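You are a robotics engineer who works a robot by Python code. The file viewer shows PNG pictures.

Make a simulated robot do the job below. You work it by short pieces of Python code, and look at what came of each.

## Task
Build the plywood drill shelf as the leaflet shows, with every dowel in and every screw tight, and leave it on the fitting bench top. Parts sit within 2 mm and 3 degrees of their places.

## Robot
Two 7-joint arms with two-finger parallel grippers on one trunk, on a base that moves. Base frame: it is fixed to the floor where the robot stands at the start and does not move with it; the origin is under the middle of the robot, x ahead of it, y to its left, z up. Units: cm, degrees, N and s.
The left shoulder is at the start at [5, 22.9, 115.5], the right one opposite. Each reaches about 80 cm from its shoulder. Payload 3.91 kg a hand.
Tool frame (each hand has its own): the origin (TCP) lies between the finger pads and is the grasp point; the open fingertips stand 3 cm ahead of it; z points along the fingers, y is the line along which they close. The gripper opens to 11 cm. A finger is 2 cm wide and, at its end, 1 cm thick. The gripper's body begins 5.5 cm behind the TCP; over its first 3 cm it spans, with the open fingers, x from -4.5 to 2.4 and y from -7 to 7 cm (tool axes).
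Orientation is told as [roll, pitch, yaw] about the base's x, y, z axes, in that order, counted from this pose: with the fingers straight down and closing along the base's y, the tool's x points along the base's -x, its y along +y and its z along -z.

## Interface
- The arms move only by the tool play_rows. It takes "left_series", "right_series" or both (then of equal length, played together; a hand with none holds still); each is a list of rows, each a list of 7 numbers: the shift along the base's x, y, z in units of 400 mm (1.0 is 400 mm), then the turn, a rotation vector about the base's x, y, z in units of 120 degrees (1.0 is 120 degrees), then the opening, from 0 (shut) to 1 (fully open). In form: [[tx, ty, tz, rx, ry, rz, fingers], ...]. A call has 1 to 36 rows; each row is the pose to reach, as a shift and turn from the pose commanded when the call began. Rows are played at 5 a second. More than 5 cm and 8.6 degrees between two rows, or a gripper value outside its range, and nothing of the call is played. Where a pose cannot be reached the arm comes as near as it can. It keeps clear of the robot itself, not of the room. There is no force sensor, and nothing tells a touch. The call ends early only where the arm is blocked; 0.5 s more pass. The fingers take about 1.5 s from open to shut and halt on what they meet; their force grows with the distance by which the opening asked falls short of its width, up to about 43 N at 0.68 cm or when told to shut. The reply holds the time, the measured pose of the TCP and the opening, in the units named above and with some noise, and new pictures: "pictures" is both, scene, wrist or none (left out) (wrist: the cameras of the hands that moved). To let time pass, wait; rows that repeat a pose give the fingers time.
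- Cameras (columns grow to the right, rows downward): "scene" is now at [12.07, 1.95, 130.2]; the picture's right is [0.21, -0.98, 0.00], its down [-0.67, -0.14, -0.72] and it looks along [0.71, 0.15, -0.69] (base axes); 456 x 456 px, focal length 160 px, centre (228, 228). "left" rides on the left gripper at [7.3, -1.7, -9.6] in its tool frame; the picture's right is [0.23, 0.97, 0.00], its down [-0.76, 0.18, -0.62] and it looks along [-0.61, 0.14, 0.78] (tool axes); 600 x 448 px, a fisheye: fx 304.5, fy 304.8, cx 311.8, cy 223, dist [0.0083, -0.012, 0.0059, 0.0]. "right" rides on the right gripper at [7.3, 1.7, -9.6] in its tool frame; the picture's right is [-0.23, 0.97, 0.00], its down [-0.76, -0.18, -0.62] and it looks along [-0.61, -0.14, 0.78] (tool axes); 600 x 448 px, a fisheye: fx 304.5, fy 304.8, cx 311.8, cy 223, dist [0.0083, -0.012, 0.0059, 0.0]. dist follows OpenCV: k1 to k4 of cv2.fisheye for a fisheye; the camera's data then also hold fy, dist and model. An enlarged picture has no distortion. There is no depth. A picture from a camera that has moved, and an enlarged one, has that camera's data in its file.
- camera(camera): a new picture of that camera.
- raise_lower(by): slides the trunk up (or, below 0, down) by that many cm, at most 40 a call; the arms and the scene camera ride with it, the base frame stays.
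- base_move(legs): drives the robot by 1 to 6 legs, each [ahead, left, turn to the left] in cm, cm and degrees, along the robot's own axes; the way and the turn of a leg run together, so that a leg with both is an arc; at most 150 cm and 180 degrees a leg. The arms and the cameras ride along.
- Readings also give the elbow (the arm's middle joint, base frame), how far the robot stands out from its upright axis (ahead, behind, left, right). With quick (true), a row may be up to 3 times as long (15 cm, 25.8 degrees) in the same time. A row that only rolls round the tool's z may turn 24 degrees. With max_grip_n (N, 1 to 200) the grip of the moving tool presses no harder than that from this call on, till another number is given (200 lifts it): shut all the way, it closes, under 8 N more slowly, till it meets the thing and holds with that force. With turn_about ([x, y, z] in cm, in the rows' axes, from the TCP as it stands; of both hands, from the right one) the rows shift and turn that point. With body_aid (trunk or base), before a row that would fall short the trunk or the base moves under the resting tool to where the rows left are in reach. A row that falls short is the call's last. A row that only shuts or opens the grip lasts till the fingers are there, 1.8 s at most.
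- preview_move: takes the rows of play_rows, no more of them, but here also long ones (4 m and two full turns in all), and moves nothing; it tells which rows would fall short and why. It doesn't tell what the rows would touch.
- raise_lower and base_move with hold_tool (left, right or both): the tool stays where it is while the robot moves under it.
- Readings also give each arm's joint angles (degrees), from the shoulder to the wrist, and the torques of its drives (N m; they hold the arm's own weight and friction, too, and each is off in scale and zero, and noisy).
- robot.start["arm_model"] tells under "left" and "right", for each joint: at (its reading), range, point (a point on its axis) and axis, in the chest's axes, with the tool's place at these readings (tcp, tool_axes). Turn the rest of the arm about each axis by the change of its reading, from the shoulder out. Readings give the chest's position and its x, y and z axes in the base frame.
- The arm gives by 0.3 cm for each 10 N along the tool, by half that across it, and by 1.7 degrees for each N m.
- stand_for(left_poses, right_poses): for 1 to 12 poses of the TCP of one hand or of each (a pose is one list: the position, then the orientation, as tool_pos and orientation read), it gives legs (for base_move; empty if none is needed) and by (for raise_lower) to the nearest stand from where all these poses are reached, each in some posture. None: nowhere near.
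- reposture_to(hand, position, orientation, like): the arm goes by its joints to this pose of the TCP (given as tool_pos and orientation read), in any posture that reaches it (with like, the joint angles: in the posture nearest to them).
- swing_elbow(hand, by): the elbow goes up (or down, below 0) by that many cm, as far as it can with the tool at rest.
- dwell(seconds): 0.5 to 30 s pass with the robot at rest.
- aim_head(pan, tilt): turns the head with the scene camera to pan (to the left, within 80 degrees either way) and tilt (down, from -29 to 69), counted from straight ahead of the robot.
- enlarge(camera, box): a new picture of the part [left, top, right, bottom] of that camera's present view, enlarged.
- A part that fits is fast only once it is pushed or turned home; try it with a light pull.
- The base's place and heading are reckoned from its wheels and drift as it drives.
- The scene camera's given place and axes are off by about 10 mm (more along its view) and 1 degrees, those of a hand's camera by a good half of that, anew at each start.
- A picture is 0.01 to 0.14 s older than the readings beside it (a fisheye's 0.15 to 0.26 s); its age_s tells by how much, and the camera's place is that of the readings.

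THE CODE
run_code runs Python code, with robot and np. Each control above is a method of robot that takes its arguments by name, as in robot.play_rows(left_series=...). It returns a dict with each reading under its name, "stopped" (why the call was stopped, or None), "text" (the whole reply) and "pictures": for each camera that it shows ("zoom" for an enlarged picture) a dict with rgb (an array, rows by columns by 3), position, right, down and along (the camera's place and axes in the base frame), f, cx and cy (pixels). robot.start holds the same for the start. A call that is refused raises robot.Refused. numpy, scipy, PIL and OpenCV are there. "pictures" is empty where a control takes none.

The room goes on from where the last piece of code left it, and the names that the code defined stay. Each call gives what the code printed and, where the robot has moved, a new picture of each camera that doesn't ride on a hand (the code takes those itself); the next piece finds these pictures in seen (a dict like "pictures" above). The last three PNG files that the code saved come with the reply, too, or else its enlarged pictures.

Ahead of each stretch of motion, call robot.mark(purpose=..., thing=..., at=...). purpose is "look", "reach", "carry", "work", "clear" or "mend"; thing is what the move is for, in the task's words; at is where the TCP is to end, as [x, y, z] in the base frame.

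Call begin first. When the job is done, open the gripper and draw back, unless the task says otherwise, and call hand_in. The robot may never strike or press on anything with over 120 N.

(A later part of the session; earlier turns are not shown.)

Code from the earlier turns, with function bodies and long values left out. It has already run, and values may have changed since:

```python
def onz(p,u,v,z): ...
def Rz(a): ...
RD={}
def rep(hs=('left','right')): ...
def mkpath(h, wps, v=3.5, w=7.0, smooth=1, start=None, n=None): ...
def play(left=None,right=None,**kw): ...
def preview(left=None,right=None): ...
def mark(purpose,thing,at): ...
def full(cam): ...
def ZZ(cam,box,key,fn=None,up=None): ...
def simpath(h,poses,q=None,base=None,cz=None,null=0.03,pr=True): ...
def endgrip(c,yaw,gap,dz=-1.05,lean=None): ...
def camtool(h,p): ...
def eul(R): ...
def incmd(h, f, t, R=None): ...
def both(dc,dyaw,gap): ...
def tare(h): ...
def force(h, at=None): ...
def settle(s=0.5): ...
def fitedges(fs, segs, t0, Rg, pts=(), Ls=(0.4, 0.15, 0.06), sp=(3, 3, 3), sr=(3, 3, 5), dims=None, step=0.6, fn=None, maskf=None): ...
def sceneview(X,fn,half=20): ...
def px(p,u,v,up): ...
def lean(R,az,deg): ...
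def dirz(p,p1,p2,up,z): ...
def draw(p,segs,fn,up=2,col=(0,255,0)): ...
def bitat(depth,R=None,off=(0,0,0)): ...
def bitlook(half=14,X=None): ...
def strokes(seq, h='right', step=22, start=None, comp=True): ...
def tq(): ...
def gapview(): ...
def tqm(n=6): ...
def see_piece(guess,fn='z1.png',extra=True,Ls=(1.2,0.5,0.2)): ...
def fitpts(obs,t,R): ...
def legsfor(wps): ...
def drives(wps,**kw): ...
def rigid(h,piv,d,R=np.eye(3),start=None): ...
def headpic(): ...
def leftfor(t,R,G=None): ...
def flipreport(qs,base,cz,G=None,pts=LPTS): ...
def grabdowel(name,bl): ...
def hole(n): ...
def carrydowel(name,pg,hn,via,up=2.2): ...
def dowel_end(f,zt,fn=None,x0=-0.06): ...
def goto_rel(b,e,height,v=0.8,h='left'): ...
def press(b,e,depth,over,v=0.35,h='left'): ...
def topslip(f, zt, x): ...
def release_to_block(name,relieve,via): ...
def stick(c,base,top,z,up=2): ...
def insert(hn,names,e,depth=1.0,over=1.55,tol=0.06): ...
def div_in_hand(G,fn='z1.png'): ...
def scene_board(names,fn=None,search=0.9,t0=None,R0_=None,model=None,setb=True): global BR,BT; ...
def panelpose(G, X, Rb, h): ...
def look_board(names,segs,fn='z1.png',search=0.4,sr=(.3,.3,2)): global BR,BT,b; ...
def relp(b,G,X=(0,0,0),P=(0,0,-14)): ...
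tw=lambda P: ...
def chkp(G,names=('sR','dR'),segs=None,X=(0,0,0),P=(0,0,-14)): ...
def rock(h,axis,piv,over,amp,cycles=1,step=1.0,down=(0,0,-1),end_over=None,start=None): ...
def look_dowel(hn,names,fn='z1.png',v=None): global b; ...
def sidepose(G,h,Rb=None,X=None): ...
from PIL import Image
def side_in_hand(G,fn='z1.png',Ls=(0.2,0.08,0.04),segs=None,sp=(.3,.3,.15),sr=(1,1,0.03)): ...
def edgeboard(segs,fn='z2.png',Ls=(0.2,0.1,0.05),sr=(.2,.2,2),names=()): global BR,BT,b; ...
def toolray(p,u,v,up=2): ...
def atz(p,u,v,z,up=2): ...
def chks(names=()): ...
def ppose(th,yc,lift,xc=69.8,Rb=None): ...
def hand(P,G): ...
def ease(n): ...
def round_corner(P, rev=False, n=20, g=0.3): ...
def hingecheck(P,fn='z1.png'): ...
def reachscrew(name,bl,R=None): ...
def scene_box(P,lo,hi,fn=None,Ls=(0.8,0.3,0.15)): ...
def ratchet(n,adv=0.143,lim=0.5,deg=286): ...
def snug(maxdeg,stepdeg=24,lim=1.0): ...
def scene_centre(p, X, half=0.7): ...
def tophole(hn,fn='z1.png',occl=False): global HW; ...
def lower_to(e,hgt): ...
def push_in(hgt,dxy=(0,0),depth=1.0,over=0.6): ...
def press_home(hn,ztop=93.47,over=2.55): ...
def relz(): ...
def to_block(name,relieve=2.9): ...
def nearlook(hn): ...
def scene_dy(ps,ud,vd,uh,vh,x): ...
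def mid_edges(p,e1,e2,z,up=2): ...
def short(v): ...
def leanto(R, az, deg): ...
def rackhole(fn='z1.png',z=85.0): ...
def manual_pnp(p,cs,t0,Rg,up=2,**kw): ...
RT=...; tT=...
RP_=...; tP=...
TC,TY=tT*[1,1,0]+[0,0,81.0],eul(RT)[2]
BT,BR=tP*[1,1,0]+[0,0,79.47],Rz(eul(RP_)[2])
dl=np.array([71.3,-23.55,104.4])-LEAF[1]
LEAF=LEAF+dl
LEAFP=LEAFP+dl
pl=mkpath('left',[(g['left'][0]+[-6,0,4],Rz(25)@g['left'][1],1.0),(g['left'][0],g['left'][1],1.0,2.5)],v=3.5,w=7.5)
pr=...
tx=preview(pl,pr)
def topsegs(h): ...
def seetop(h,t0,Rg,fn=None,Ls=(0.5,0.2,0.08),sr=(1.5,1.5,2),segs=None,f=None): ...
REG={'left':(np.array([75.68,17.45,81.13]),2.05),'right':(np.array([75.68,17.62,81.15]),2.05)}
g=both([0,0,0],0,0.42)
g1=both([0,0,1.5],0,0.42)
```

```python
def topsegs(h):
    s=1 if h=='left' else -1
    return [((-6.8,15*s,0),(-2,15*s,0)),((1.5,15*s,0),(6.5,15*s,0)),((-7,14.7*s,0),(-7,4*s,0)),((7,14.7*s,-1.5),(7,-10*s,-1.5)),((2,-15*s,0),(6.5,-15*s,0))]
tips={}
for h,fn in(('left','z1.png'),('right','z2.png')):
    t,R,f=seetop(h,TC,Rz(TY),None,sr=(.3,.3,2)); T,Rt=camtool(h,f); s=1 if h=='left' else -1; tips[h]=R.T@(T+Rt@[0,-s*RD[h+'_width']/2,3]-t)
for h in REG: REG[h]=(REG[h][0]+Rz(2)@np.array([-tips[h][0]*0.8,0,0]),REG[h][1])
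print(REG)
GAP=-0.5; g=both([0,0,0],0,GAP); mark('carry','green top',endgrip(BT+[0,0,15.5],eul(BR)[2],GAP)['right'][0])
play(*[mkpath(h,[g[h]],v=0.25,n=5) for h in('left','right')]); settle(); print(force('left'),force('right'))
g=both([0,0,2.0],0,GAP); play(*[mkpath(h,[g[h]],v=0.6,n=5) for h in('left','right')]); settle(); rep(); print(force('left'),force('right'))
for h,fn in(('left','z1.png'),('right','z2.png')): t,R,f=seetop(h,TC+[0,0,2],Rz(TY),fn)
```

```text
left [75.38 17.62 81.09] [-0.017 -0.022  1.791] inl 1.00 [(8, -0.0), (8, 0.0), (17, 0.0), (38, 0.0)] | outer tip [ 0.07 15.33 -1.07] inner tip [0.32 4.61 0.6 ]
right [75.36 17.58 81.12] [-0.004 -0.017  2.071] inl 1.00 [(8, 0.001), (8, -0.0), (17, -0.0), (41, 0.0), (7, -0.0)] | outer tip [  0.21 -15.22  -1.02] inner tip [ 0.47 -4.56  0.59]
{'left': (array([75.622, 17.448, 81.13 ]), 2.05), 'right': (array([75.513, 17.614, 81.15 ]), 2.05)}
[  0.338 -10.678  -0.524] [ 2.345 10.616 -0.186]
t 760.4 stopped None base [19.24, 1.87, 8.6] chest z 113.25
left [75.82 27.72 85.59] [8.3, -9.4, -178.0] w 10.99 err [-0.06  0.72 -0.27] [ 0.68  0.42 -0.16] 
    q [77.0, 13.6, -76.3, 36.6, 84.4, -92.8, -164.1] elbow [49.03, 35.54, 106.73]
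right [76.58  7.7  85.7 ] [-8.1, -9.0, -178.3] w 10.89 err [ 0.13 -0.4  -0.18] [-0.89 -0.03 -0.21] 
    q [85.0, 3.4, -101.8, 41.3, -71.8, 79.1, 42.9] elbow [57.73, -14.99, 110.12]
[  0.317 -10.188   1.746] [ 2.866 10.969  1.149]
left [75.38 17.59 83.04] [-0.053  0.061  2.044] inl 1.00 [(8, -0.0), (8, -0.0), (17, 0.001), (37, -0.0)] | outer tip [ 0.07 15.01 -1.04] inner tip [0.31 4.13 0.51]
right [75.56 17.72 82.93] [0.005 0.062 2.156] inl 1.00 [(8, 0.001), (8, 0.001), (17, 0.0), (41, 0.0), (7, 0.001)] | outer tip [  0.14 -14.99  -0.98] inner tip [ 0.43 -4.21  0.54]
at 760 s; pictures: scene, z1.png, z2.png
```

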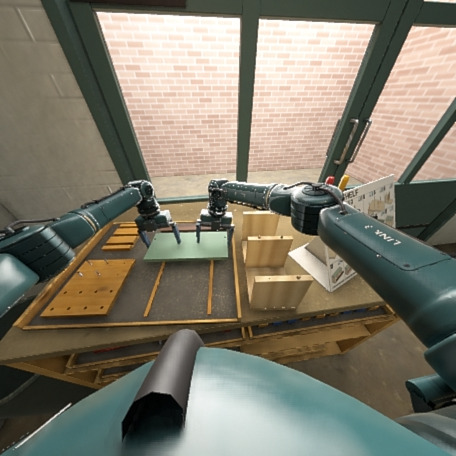

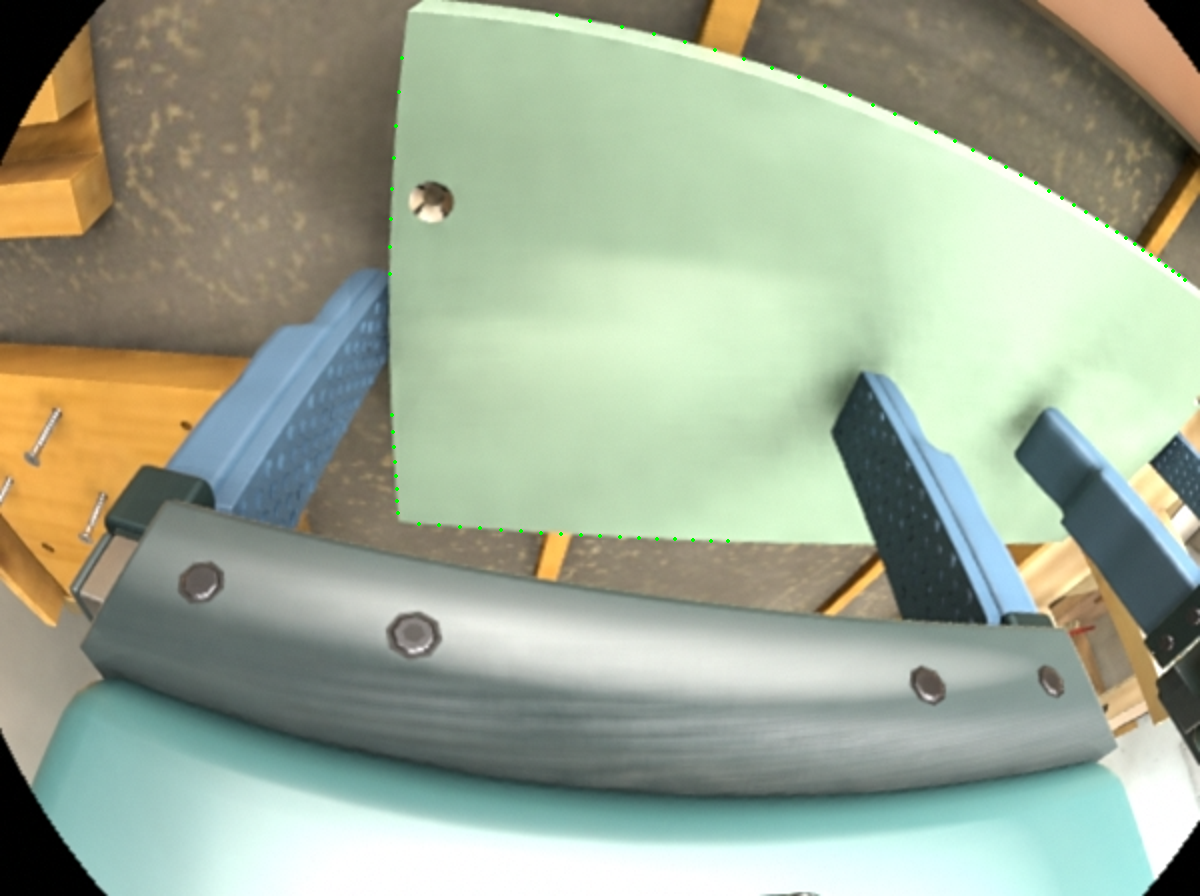

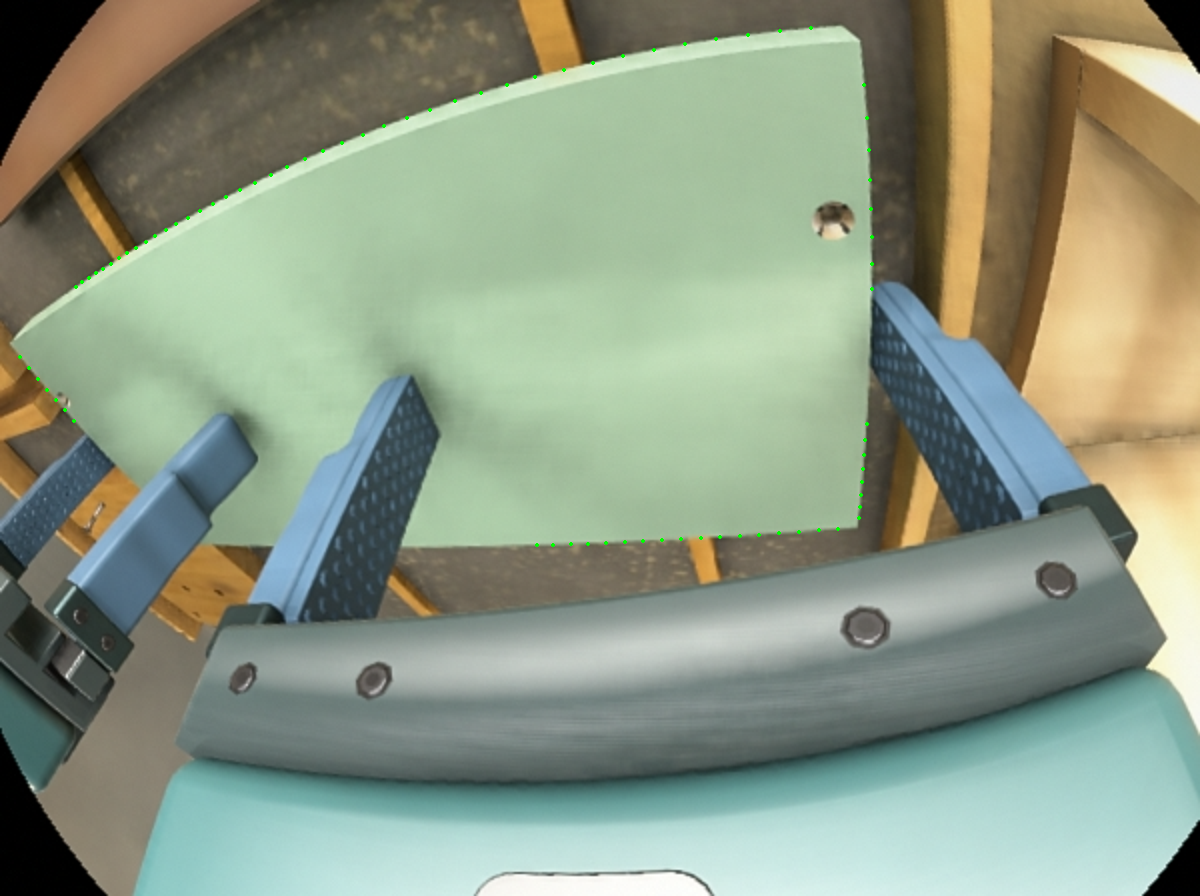

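```python
GAP=-0.62; BC0=np.array([75.45,17.65,81.0]); PYAW=eul(BR)[2]
dcF=BT+[0,0,15.5+2.3]-BC0; dyF=PYAW-2.1; print(dcF,dyF)
keys=[(np.array([0,0,2.0]),0),(np.array([-0.8,0,13.5]),4),(np.array([-1.5,-2.5,18.3]),14),(dcF+[0,2.5,0.7],dyF-7),(dcF,dyF)]
def keypath(keys,v=2.2,w=4.5,last=None):
    tt=[0]
    for a_,b_ in zip(keys,keys[1:]): tt.append(tt[-1]+max(np.linalg.norm(b_[0]-a_[0])/v,abs(b_[1]-a_[1])/w))
    N=int(np.ceil(tt[-1]))+3; K=np.array([np.r_[k[0],k[1]] for k in keys]); out={'left':[],'right':[]}
    for k in range(1,N+1):
        x=np.mean([[np.interp((k-3*f_)*tt[-1]/(N-3),tt,K[:,j]) for j in range(4)] for f_ in np.linspace(0,1,9)],0); g=both(x[:3],x[3],GAP)
        for h in out: out[h].append(g[h])
    return out
cp=keypath(keys); print(len(cp['left'])); tx=preview(cp['left'],cp['right']); print(tx)
oL=simpath('left',cp['left'][::4]); oR=simpath('right',cp['right'][::4])
```

```text
[ -7.711 -28.437  16.27 ] 89.34361604218063
28
every row is in reach
left [75.8 26.9 86.3] [  76.   15.  -74.   40.   84.  -94. -162.] e 0.00 0.0 elbow [ 49.  36. 107.]
left [74.9 26.9 93.4] [  82.   20.  -74.   49.   87. -100. -154.] e 0.00 0.0 elbow [ 49.  38. 110.]
left [ 72.4  24.5 100.9] [  88.   24.  -73.   63.   94. -103. -133.] e 0.00 0.0 elbow [ 48.  40. 113.]
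left [ 68.2  17.8 101.8] [  89.   26.  -75.   81.   98.  -97. -100.] e 0.00 0.0 elbow [ 47.  41. 113.]
left [ 64.3  10.  101.5] [ 91.  22. -79.  92.  96. -90. -67.] e 0.00 0.0 elbow [ 48.  39. 114.]
left [ 61.    1.6 101.2] [ 94.  11. -83.  96.  93. -85. -36.] e 0.00 0.0 elbow [ 51.  34. 116.]
left [ 58.7  -7.2 100.7] [ 97.  -4. -86.  89.  89. -83.  -9.] e 0.00 0.0 elbow [ 52.  26. 117.]
right [76.4  8.2 86.3] [ 84.   3. -97.  42. -76.  81.  44.] e 0.00 0.0 elbow [ 58. -15. 110.]
right [76.4  8.3 93.4] [ 90.   4. -94.  45. -74.  88.  45.] e 0.00 0.0 elbow [ 58. -16. 113.]
right [ 77.    6.4 101. ] [ 97.   4. -92.  40. -71.  97.  32.] e 0.00 0.0 elbow [ 58. -15. 117.]
right [ 78.1   2.  101.9] [ 98.   7. -94.  39. -72. 102.  11.] e 0.00 0.0 elbow [ 58. -17. 118.]
right [ 78.5  -2.  101.5] [ 99.  11. -96.  42. -73. 104.  -8.] e 0.00 0.0 elbow [ 58. -19. 118.]
right [ 78.3  -5.5 101.2] [100.  16. -99.  49. -74. 104. -25.] e 0.00 0.0 elbow [ 58. -22. 118.]
right [ 77.4  -8.7 100.7] [ 102.   22. -101.   59.  -76.  103.  -40.] e 0.00 0.0 elbow [ 58. -26. 119.]
at 760 s; pictures: scene
```

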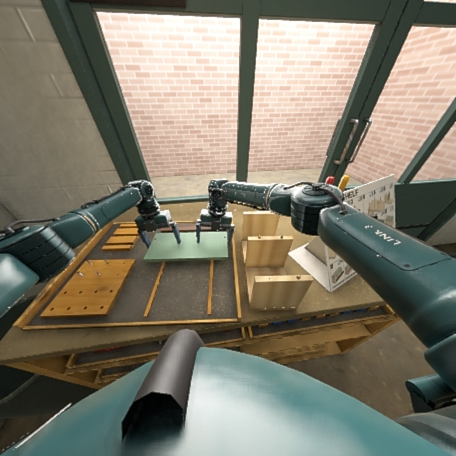

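```python
r=play(cp['left'],cp['right']); settle(); rep(); DC,DY=dcF.copy(),dyF
TP={}
for h,fn in(('left','z1.png'),('right','z2.png')): TP[h]=seetop(h,BC0+DC,Rz(PYAW),fn,sr=(2,2,2))
sceneview(np.array([68,-11,92]),'z3.png',half=70)
```

```text
t 767.2 stopped None base [19.24, 1.87, 8.6] chest z 113.27
left [ 57.73 -10.74  99.96] [7.9, -9.2, -89.2] w 11.0 err [-0.75 -0.12 -0.17] [-0.22  1.08 -0.77] 
    q [89.8, -12.4, -80.2, 83.0, 81.1, -90.3, -2.7] elbow [51.26, 21.45, 113.5]
right [77.62 -9.98 99.97] [-7.9, -9.1, -88.8] w 10.91 err [ 0.42  0.02 -0.18] [-0.08 -1.09 -0.02] 
    q [101.5, 24.8, -101.6, 61.4, -79.0, 101.1, -46.5] elbow [57.08, -26.86, 118.65]
left [ 67.64 -11.1   97.17] [-0.13   0.688 91.405] inl 1.00 [(7, 0.0), (8, -0.0), (17, -0.0), (35, -0.0)] | outer tip [ 0.07 14.99 -1.01] inner tip [0.16 4.09 0.44]
right [ 67.73 -11.13  97.29] [-0.242  0.576 91.66 ] inl 1.00 [(7, 0.004), (8, -0.001), (17, 0.0), (41, 0.0), (7, 0.0)] | outer tip [  0.14 -14.96  -0.95] inner tip [ 0.44 -4.16  0.55]
at 767 s; pictures: scene, z1.png, z2.png, z3.png
```

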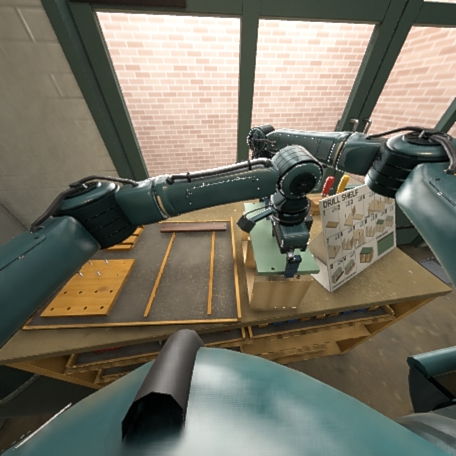

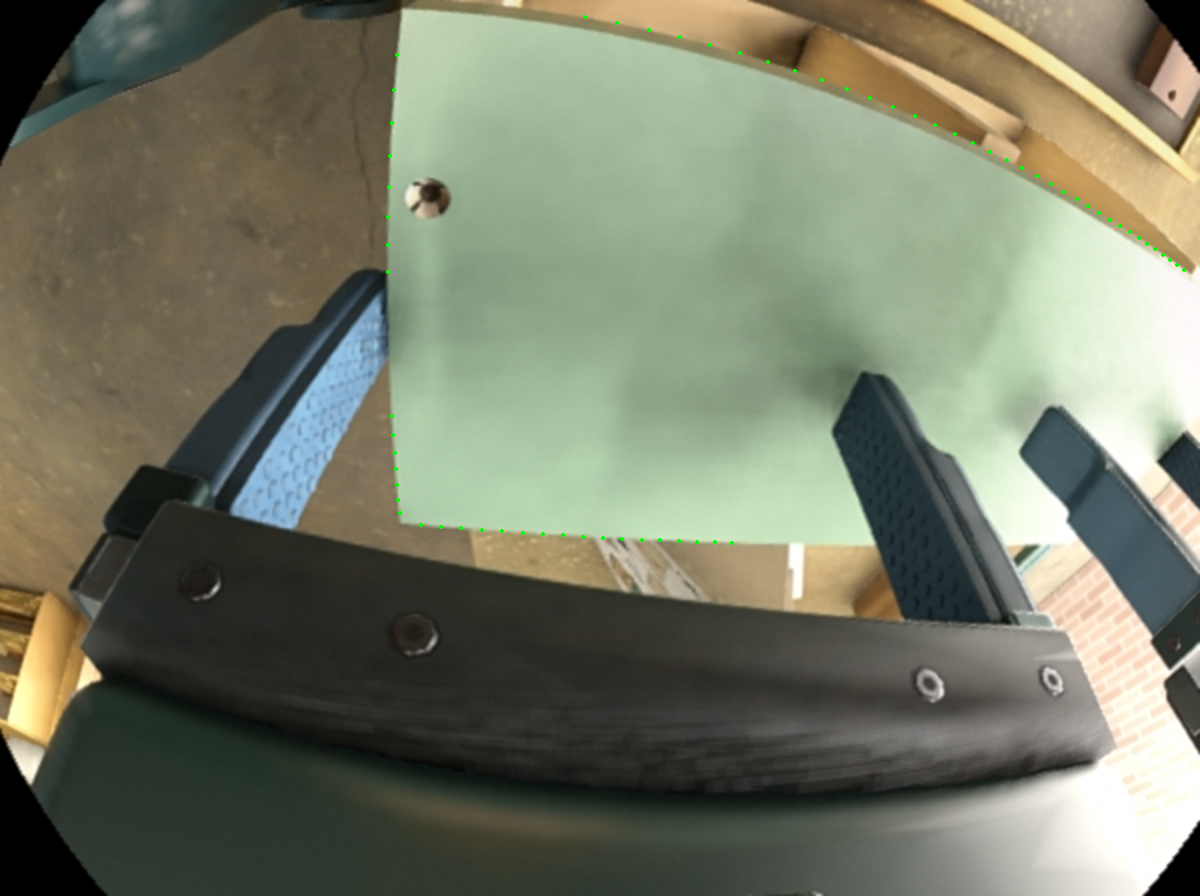

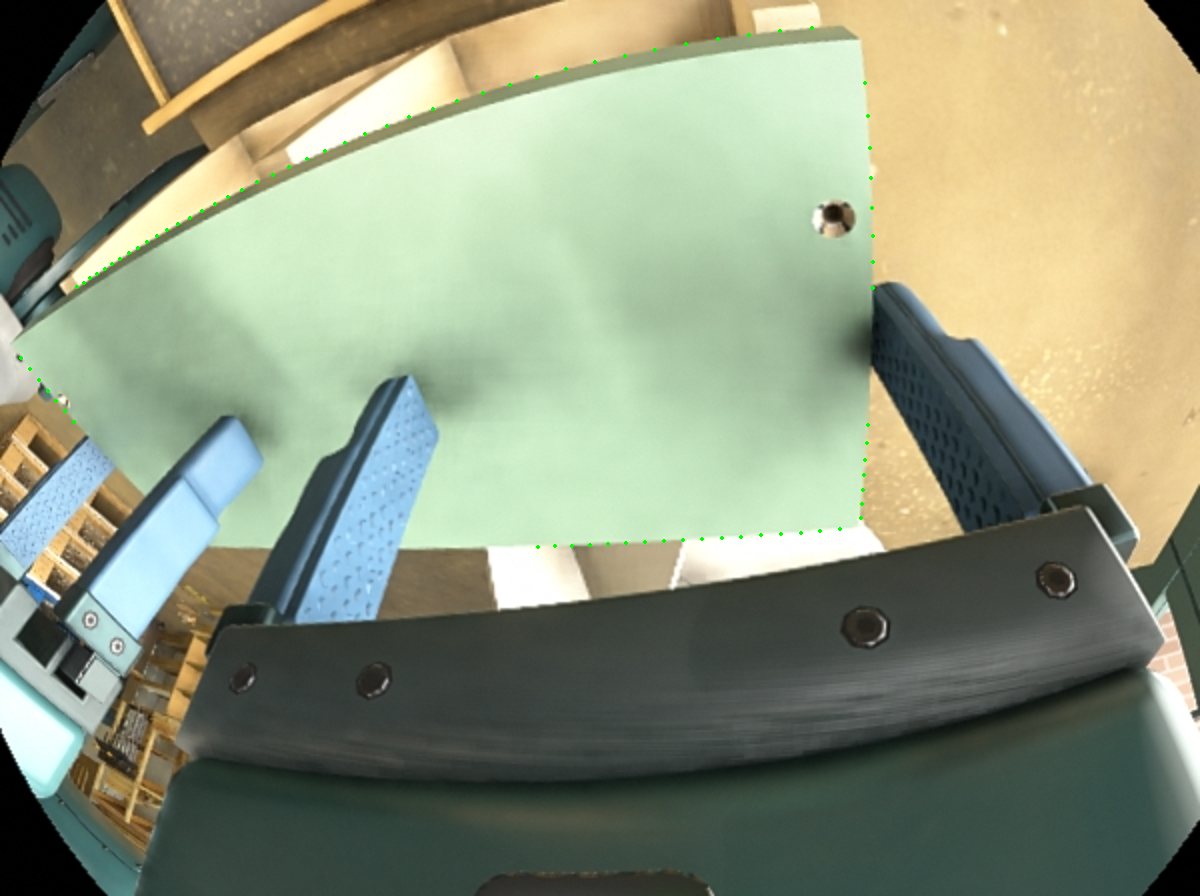

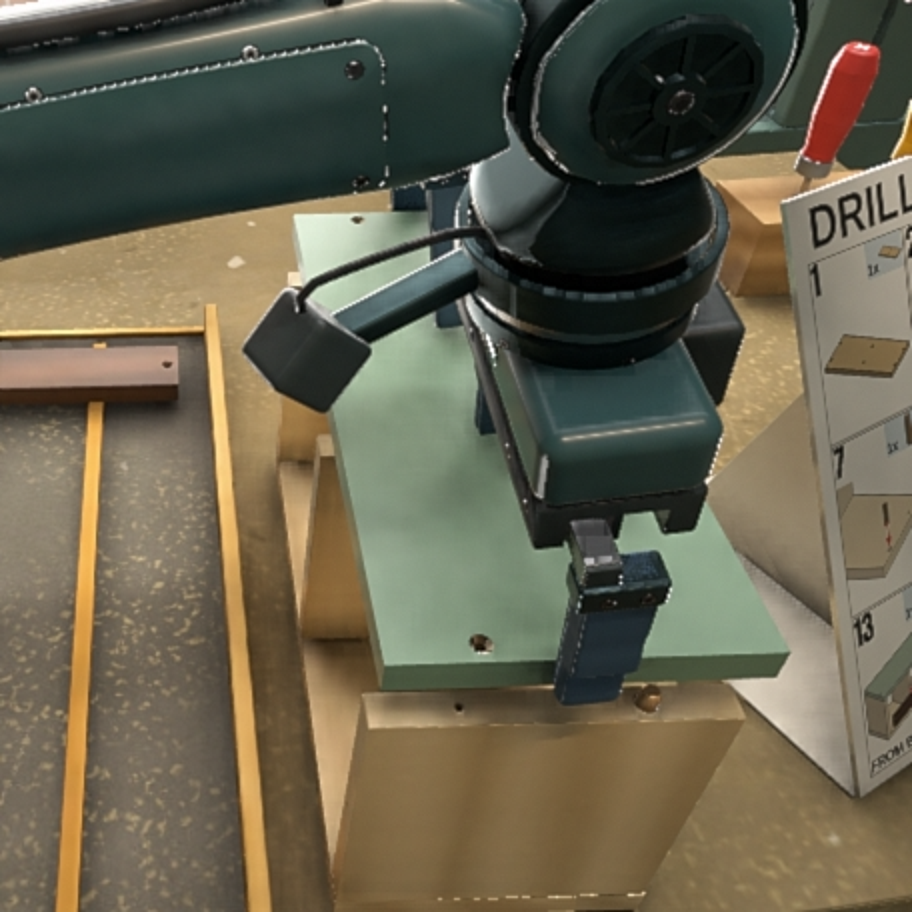

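```python
def psegs_for(h):
    s=1 if h=='left' else -1; r=0.03
    sg=[((7-r,0.72*s,1),(7-r,0.72*s,13.5)),((7-r,-13.53*s,1),(7-r,-13.53*s,13.5)),((7,1.5*s,0),(7,9*s,0)),((7,-2.5*s,0),(7,-13*s,0)),((7,-12*s,-1.5),(7,9*s,-1.5)),((6.7,0.75*s,0),(4.6,0.75*s,0)),((6.7,-13.5*s,0),(4.8,-13.5*s,0))]
    if h=='right': sg+=[((7-r,-13.7,14-r),(7-r,-14.8,14-r)),((7-r,-13.53,9),(7-r,-13.53,13.6))]
    return sg
def relfit(h,fn=None,Ls=(0.4,0.15,0.07)):
    t,R,f=seetop(h,BC0+DC,Rz(PYAW),None,sr=(2,2,2),Ls=(0.5,0.2,0.08))
    tp,Rp,i=fitedges([f],{h:psegs_for(h)},BT,BR,Ls=Ls,sp=(1,1,0.2),sr=(.3,.3,1),step=0.5,fn=fn)
    out=[Rp.T@(t+R@np.array([x,y,-1.5])-tp)-[x,y,14] for x,y in((-3.5,14.25),(-3.5,-14.25),(3.5,0))]
    print('   piece',tp.round(2),eul(Rp),'inl %.2f'%i['inl'],list(i['per'].values()),i['sd'].round(2)); print('   top-piece at dL,dR,dMb',np.round(out,2).tolist()); return np.array(out)
eL=relfit('left','z1.png'); eR=relfit('right','z2.png')
ZZ('right',[340,0,440,50],'t','z3.png',2)
```

```text
left [ 67.64 -11.1   97.17] [-0.13   0.688 91.405] inl 1.00 [(7, 0.0), (8, -0.0), (17, -0.0), (35, -0.0)] | outer tip [ 0.07 14.99 -1.01] inner tip [0.16 4.09 0.44]
   piece [ 67.48 -10.93  79.63] [-0.042  0.794 90.92 ] inl 0.52 [(24, 0.008), (24, -0.001), (1, -0.042), (21, 0.033), (27, 0.013), (4, 0.0), (2, 0.002)] [0.06 0.01 0.13 0.03 0.28 0.03]
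   top-piece at dL,dR,dMb [[-0.53, -0.2, 2.01], [-0.29, -0.2, 2.05], [-0.41, -0.14, 2.04]]
right [ 67.73 -11.13  97.29] [-0.242  0.576 91.66 ] inl 1.00 [(7, 0.004), (8, -0.001), (17, 0.0), (41, 0.0), (7, 0.0)] | outer tip [  0.14 -14.96  -0.95] inner tip [ 0.44 -4.16  0.55]
   piece [ 67.61 -10.94  79.45] [ 0.097 -0.007 91.517] inl 0.89 [(24, -0.003), (24, 0.002), (6, 0.001), (21, -0.007), (32, -0.014), (4, 0.005), (3, 0.001)] [0.05 0.01 0.1  0.04 0.22 0.02]
   top-piece at dL,dR,dMb [[-0.24, -0.1, 2.29], [-0.16, -0.1, 2.46], [-0.2, -0.09, 2.3]]
at 767 s; pictures: z1.png, z2.png, z3.png
```

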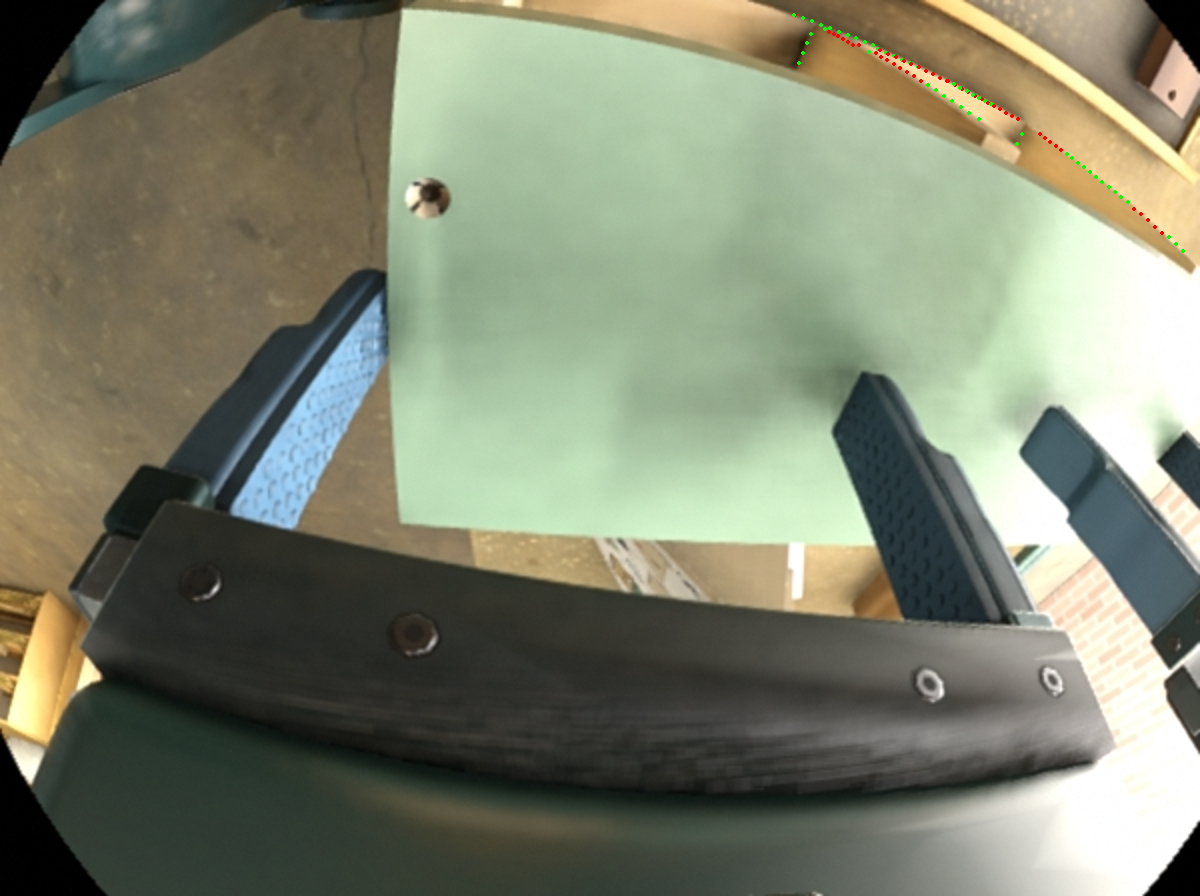

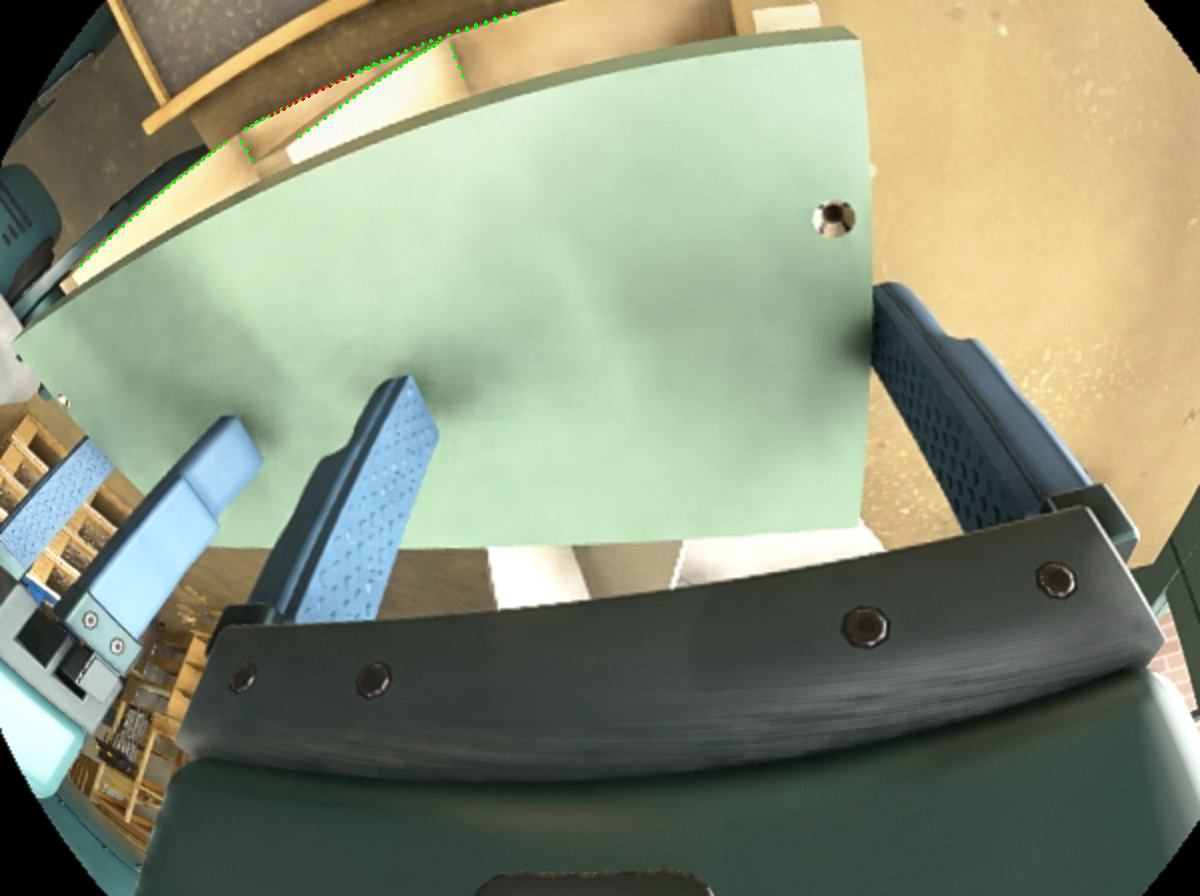

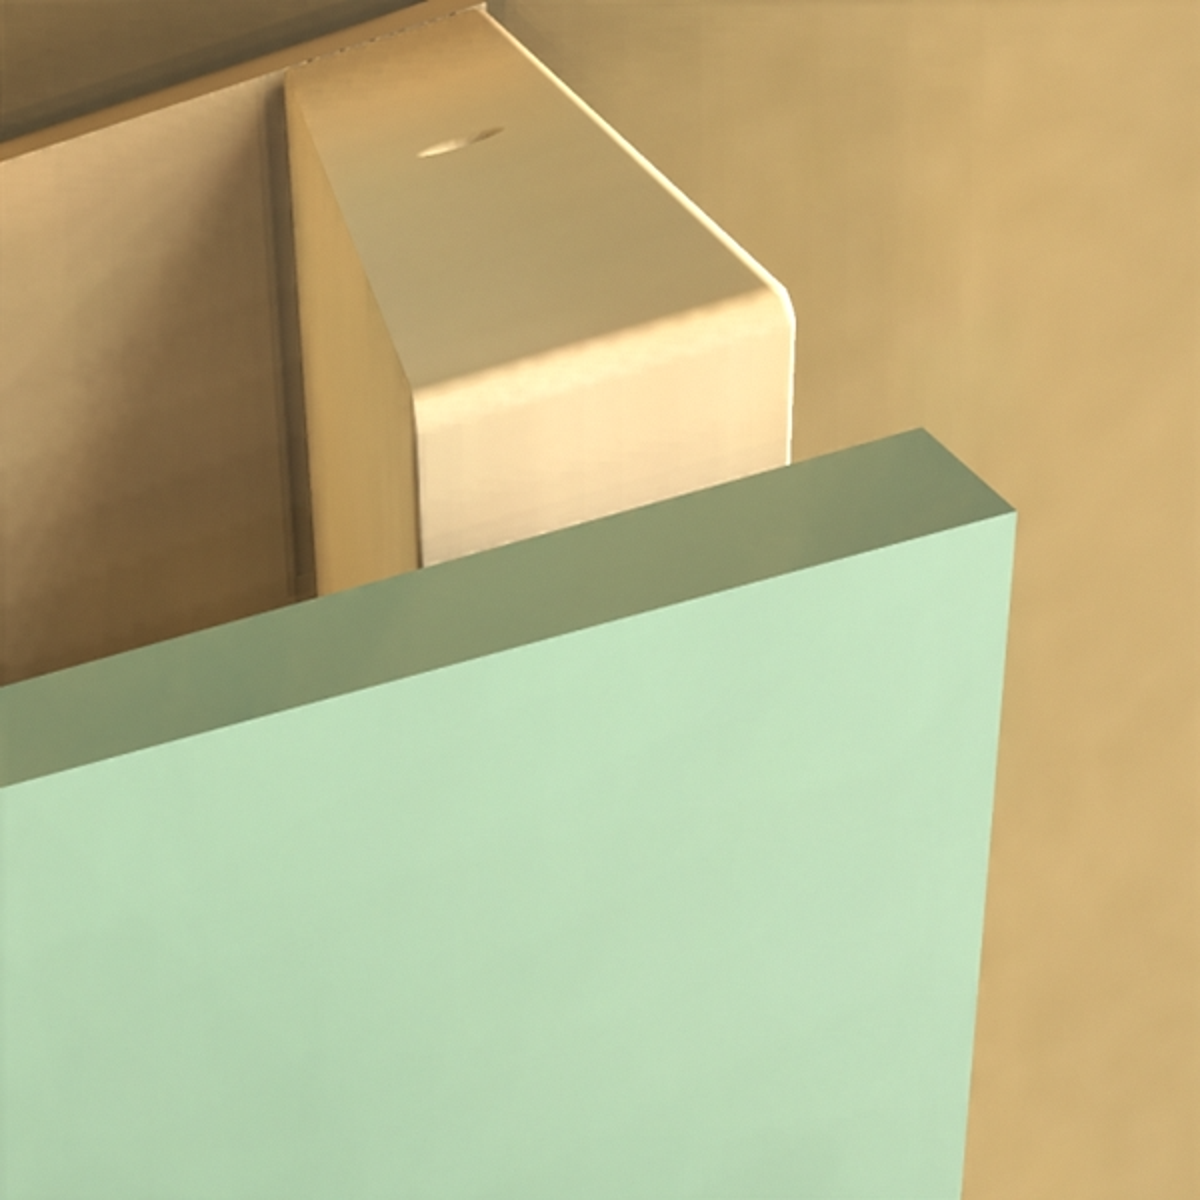

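```python
def near_end(fn='z3.png',h=2.3):
    fs=full('scene'); r=0.03
    tb,Rb,ib=fitedges([fs],{'scene':[((6.8,15,0),(1.5,15,0)),((-2.2,15,0),(-6.8,15,0)),((6.8,15,-1.5),(2.5,15,-1.5)),((-3,15,-1.5),(-6.8,15,-1.5)),((7,14.5,0),(7,3,0)),((-7,14.5,0),(-7,7,0)),((7,15,-0.1),(7,15,-1.4)),((-7,15,-0.1),(-7,15,-1.4)),((7,-14.5,0),(7,-10,0)),((6.7,-15,0),(2.5,-15,0))]},BT+[0,0,15.5+h],BR,Ls=(0.5,0.2,0.08),sp=(1,1,.3),sr=(.5,.5,1),step=0.4,fn='z2.png')
    tp,Rp,ip=fitedges([fs],{'scene':[((6.8,15-r,14-r),(-6.8,15-r,14-r)),((7-r,15-r,13),(7-r,15-r,2)),((-7+r,15-r,13),(-7+r,15-r,2)),((7-r,0.72,1),(7-r,0.72,13)),((7,-13,0),(7,-2,0)),((6.7,0.75,0),(4.5,0.75,0))]},BT,BR,Ls=(0.4,0.15,0.08),sp=(1,1,.1),sr=(.2,.2,1),step=0.5,fn=fn)
    print('scene top',tb.round(2),eul(Rb),'%.2f'%ib['inl'],'piece',tp.round(2),eul(Rp),'%.2f'%ip['inl'])
    out=[Rp.T@(tb+Rb@np.array([x,y,-1.5])-tp)-[x,y,14] for x,y in((-3.5,14.25),(-3.5,-14.25),(3.5,0))]; print('   top-piece at dL,dR,dMb',np.round(out,2).tolist()); return np.array(out)
eS=near_end(); sceneview(BT+BR@np.array([0,15,15]),'z1.png',half=40)
```

```text
scene top [ 67.73 -10.98  97.29] [-0.11   0.758 91.544] 0.91 piece [ 67.23 -10.58  80.02] [-0.05   0.388 90.582] 0.64
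   top-piece at dL,dR,dMb [[-0.76, -0.56, 1.77], [-0.29, -0.56, 1.81], [-0.53, -0.44, 1.75]]
at 767 s; pictures: z2.png, z3.png, z1.png
```

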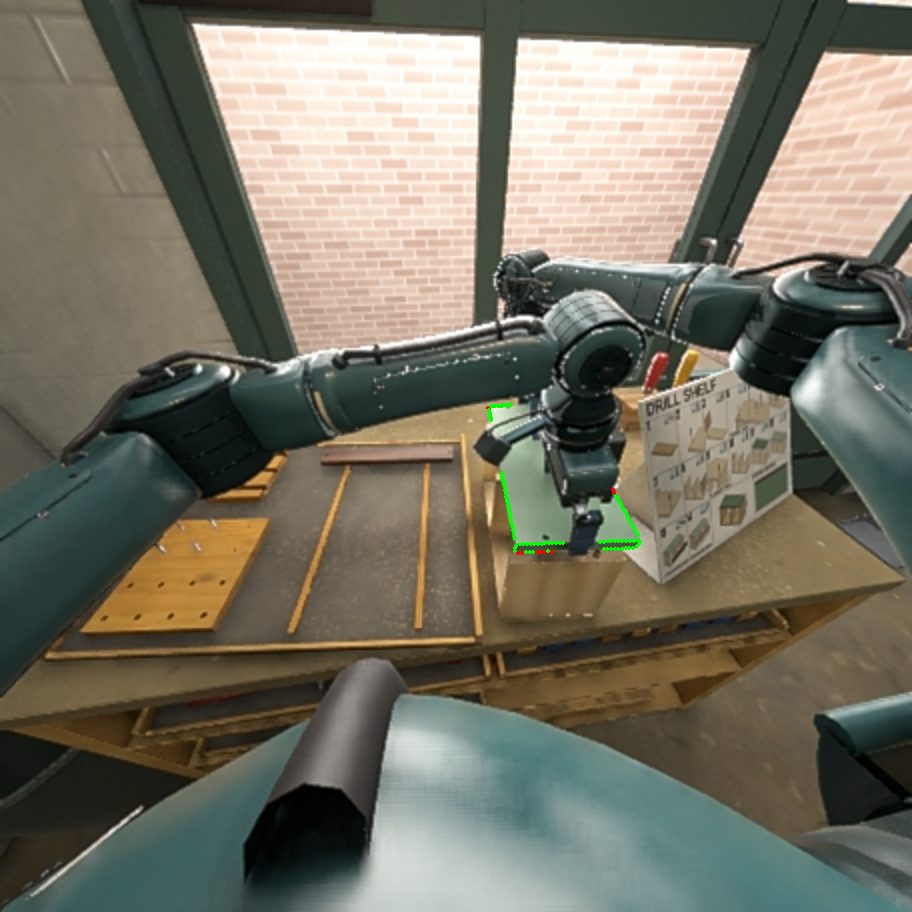

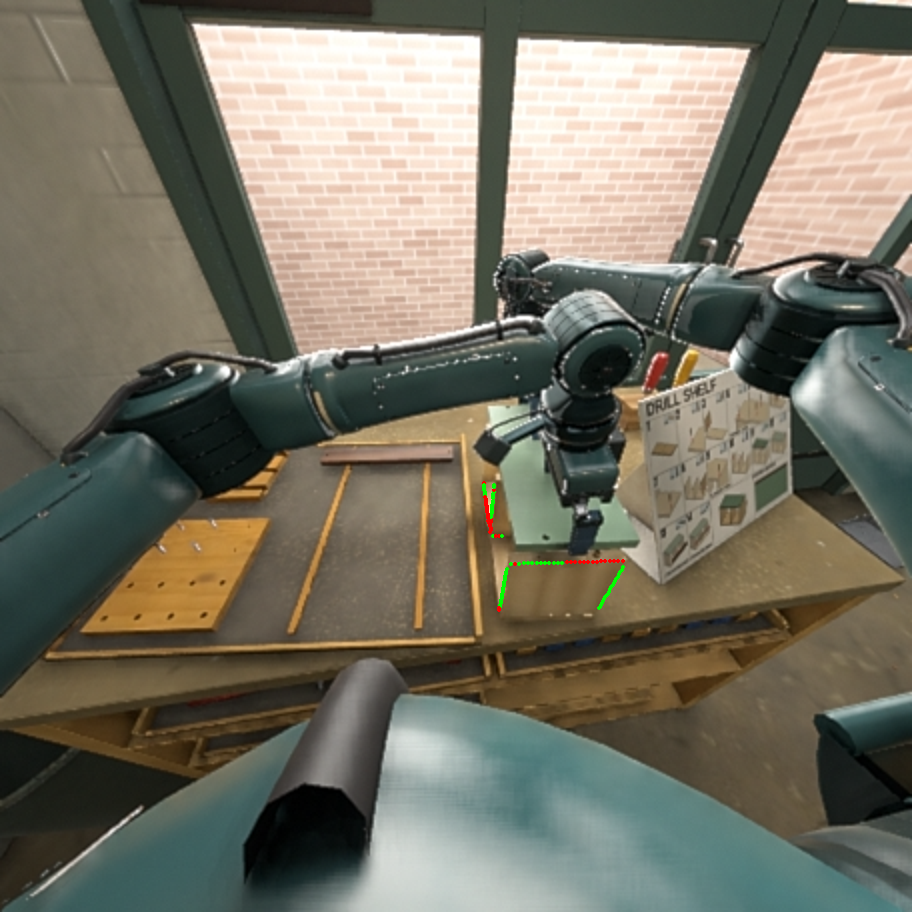

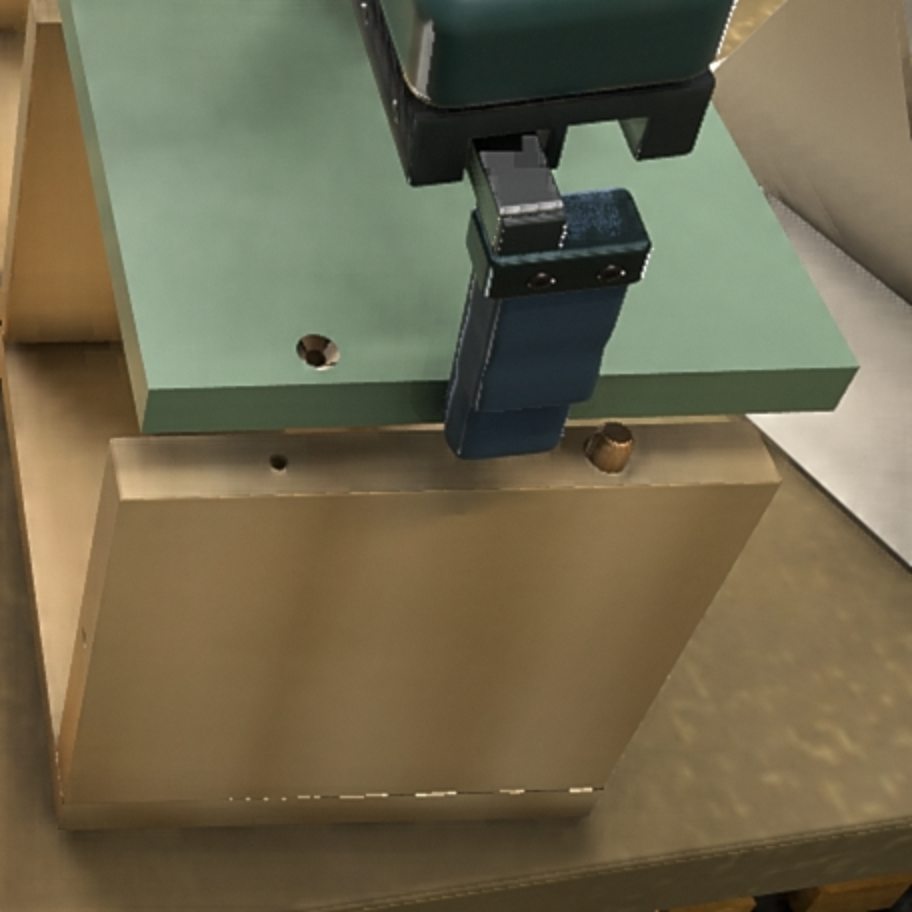

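```python
pn=sceneview(BT+BR@np.array([0,15,15]),'z1.png',half=40)
zb=97.2
A=[onz(*px(pn,u,v,2),93.46) for u,v in [(279,462),(120,502),(781,484)]]; B_=[onz(*px(pn,u,v,2),zb+dz) for u,v,dz in [(318,352,0.0),(148,390,0.0),(858,367,0.0)]]
print(np.round(A,2),np.round(B_,2),sep='\n'); print([ (BR.T@(b_-a_)).round(2) for a_,b_ in zip(A,B_)], np.linalg.norm(A[1]-A[2]),np.linalg.norm(B_[1]-B_[2]))
```

```text
[[ 53.35  -7.68  93.46]
 [ 52.42  -4.19  93.46]
 [ 52.81 -18.07  93.46]]
[[ 53.41  -7.87  97.2 ]
 [ 52.53  -4.36  97.2 ]
 [ 53.03 -18.42  97.2 ]]
[array([-0.19, -0.05,  3.74]), array([-0.17, -0.11,  3.74]), array([-0.36, -0.21,  3.74])] 13.887392456829303 14.075452246957967
at 767 s; pictures: z1.png
```

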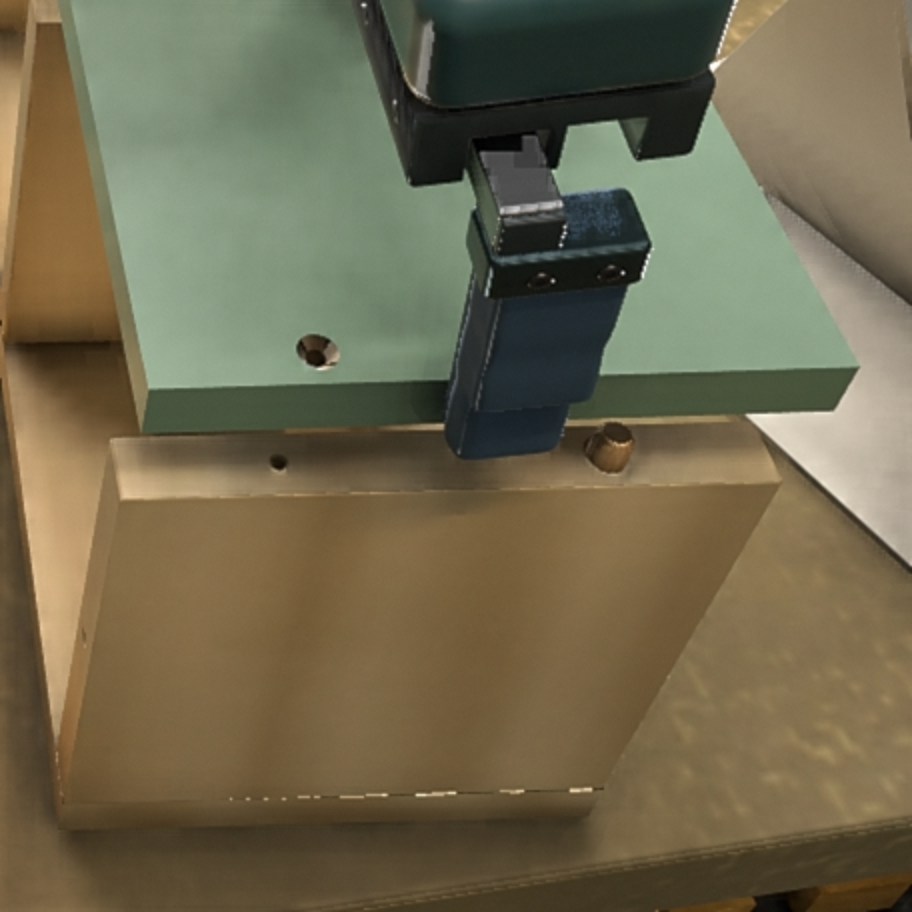

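```python
LEAN=8.5; REG['right']=(REG['right'][0]+[0,0,-0.08],REG['right'][1])
def movetop(dxy,dz,dyaw=0,v=0.45):
    global DC,DY
    d=BR@np.array([dxy[0],dxy[1],0]); g1=both(DC+d+[0,0,dz*0.5],DY+dyaw,GAP); DC=DC+d+[0,0,dz]; DY+=dyaw; g=both(DC,DY,GAP)
    n=int(np.ceil(abs(dz)/v))+2; play(*[mkpath(h,[g1[h],g[h]],v=v,n=n) for h in('left','right')]); settle()
movetop((0.2,0.1),-1.15,-0.1); rep()
eR=relfit('right','z2.png'); ZZ('right',[340,0,440,50],'t','z3.png',2); pn=sceneview(BT+BR@np.array([0,15,15]),'z1.png',half=40); t,R,f=seetop('left',BC0+DC,Rz(PYAW),None,sr=(2,2,2))
```

```text
t 769.2 stopped None base [19.24, 1.87, 8.6] chest z 113.27
left [ 57.59 -10.49  98.7 ] [7.9, -8.5, -89.1] w 11.0 err [-0.79 -0.05 -0.28] [-0.02  1.09 -0.56] 
    q [88.8, -12.1, -81.4, 83.6, 80.3, -89.8, -2.4] elbow [51.36, 21.82, 112.86]
right [77.45 -9.8  98.8 ] [-7.6, -8.6, -88.7] w 10.93 err [ 0.35  0.05 -0.12] [-0.07 -1.39  0.21] 
    q [100.4, 25.3, -101.5, 62.4, -79.3, 99.5, -46.0] elbow [57.41, -26.61, 117.85]
right [ 67.66 -10.77  96.17] [-0.011  0.019 91.55 ] inl 1.00 [(8, 0.003), (8, -0.002), (17, 0.0), (41, 0.0), (7, -0.001)] | outer tip [  0.14 -14.98  -0.95] inner tip [ 0.4  -4.15  0.5 ]
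   piece [ 67.64 -10.82  79.61] [ 0.164  0.096 91.61 ] inl 0.95 [(25, -0.005), (25, 0.002), (9, -0.0), (20, -0.01), (35, -0.009), (4, -0.004), (3, 0.007), (3, -0.002), (4, 0.005)] [0.02 0.   0.04 0.02 0.09 0.01]
   top-piece at dL,dR,dMb [[0.04, 0.02, 1.01], [0.01, 0.02, 1.1], [0.03, 0.01, 1.06]]
left [ 67.49 -10.85  95.81] [-0.638  3.434 92.034] inl 0.69 [(7, 0.001), (8, -0.001), (17, 0.0), (30, 0.017)] | outer tip [ 0.2  14.89 -0.51] inner tip [0.1  3.98 0.86]
at 769 s; pictures: scene, z2.png, z3.png, z1.png
```

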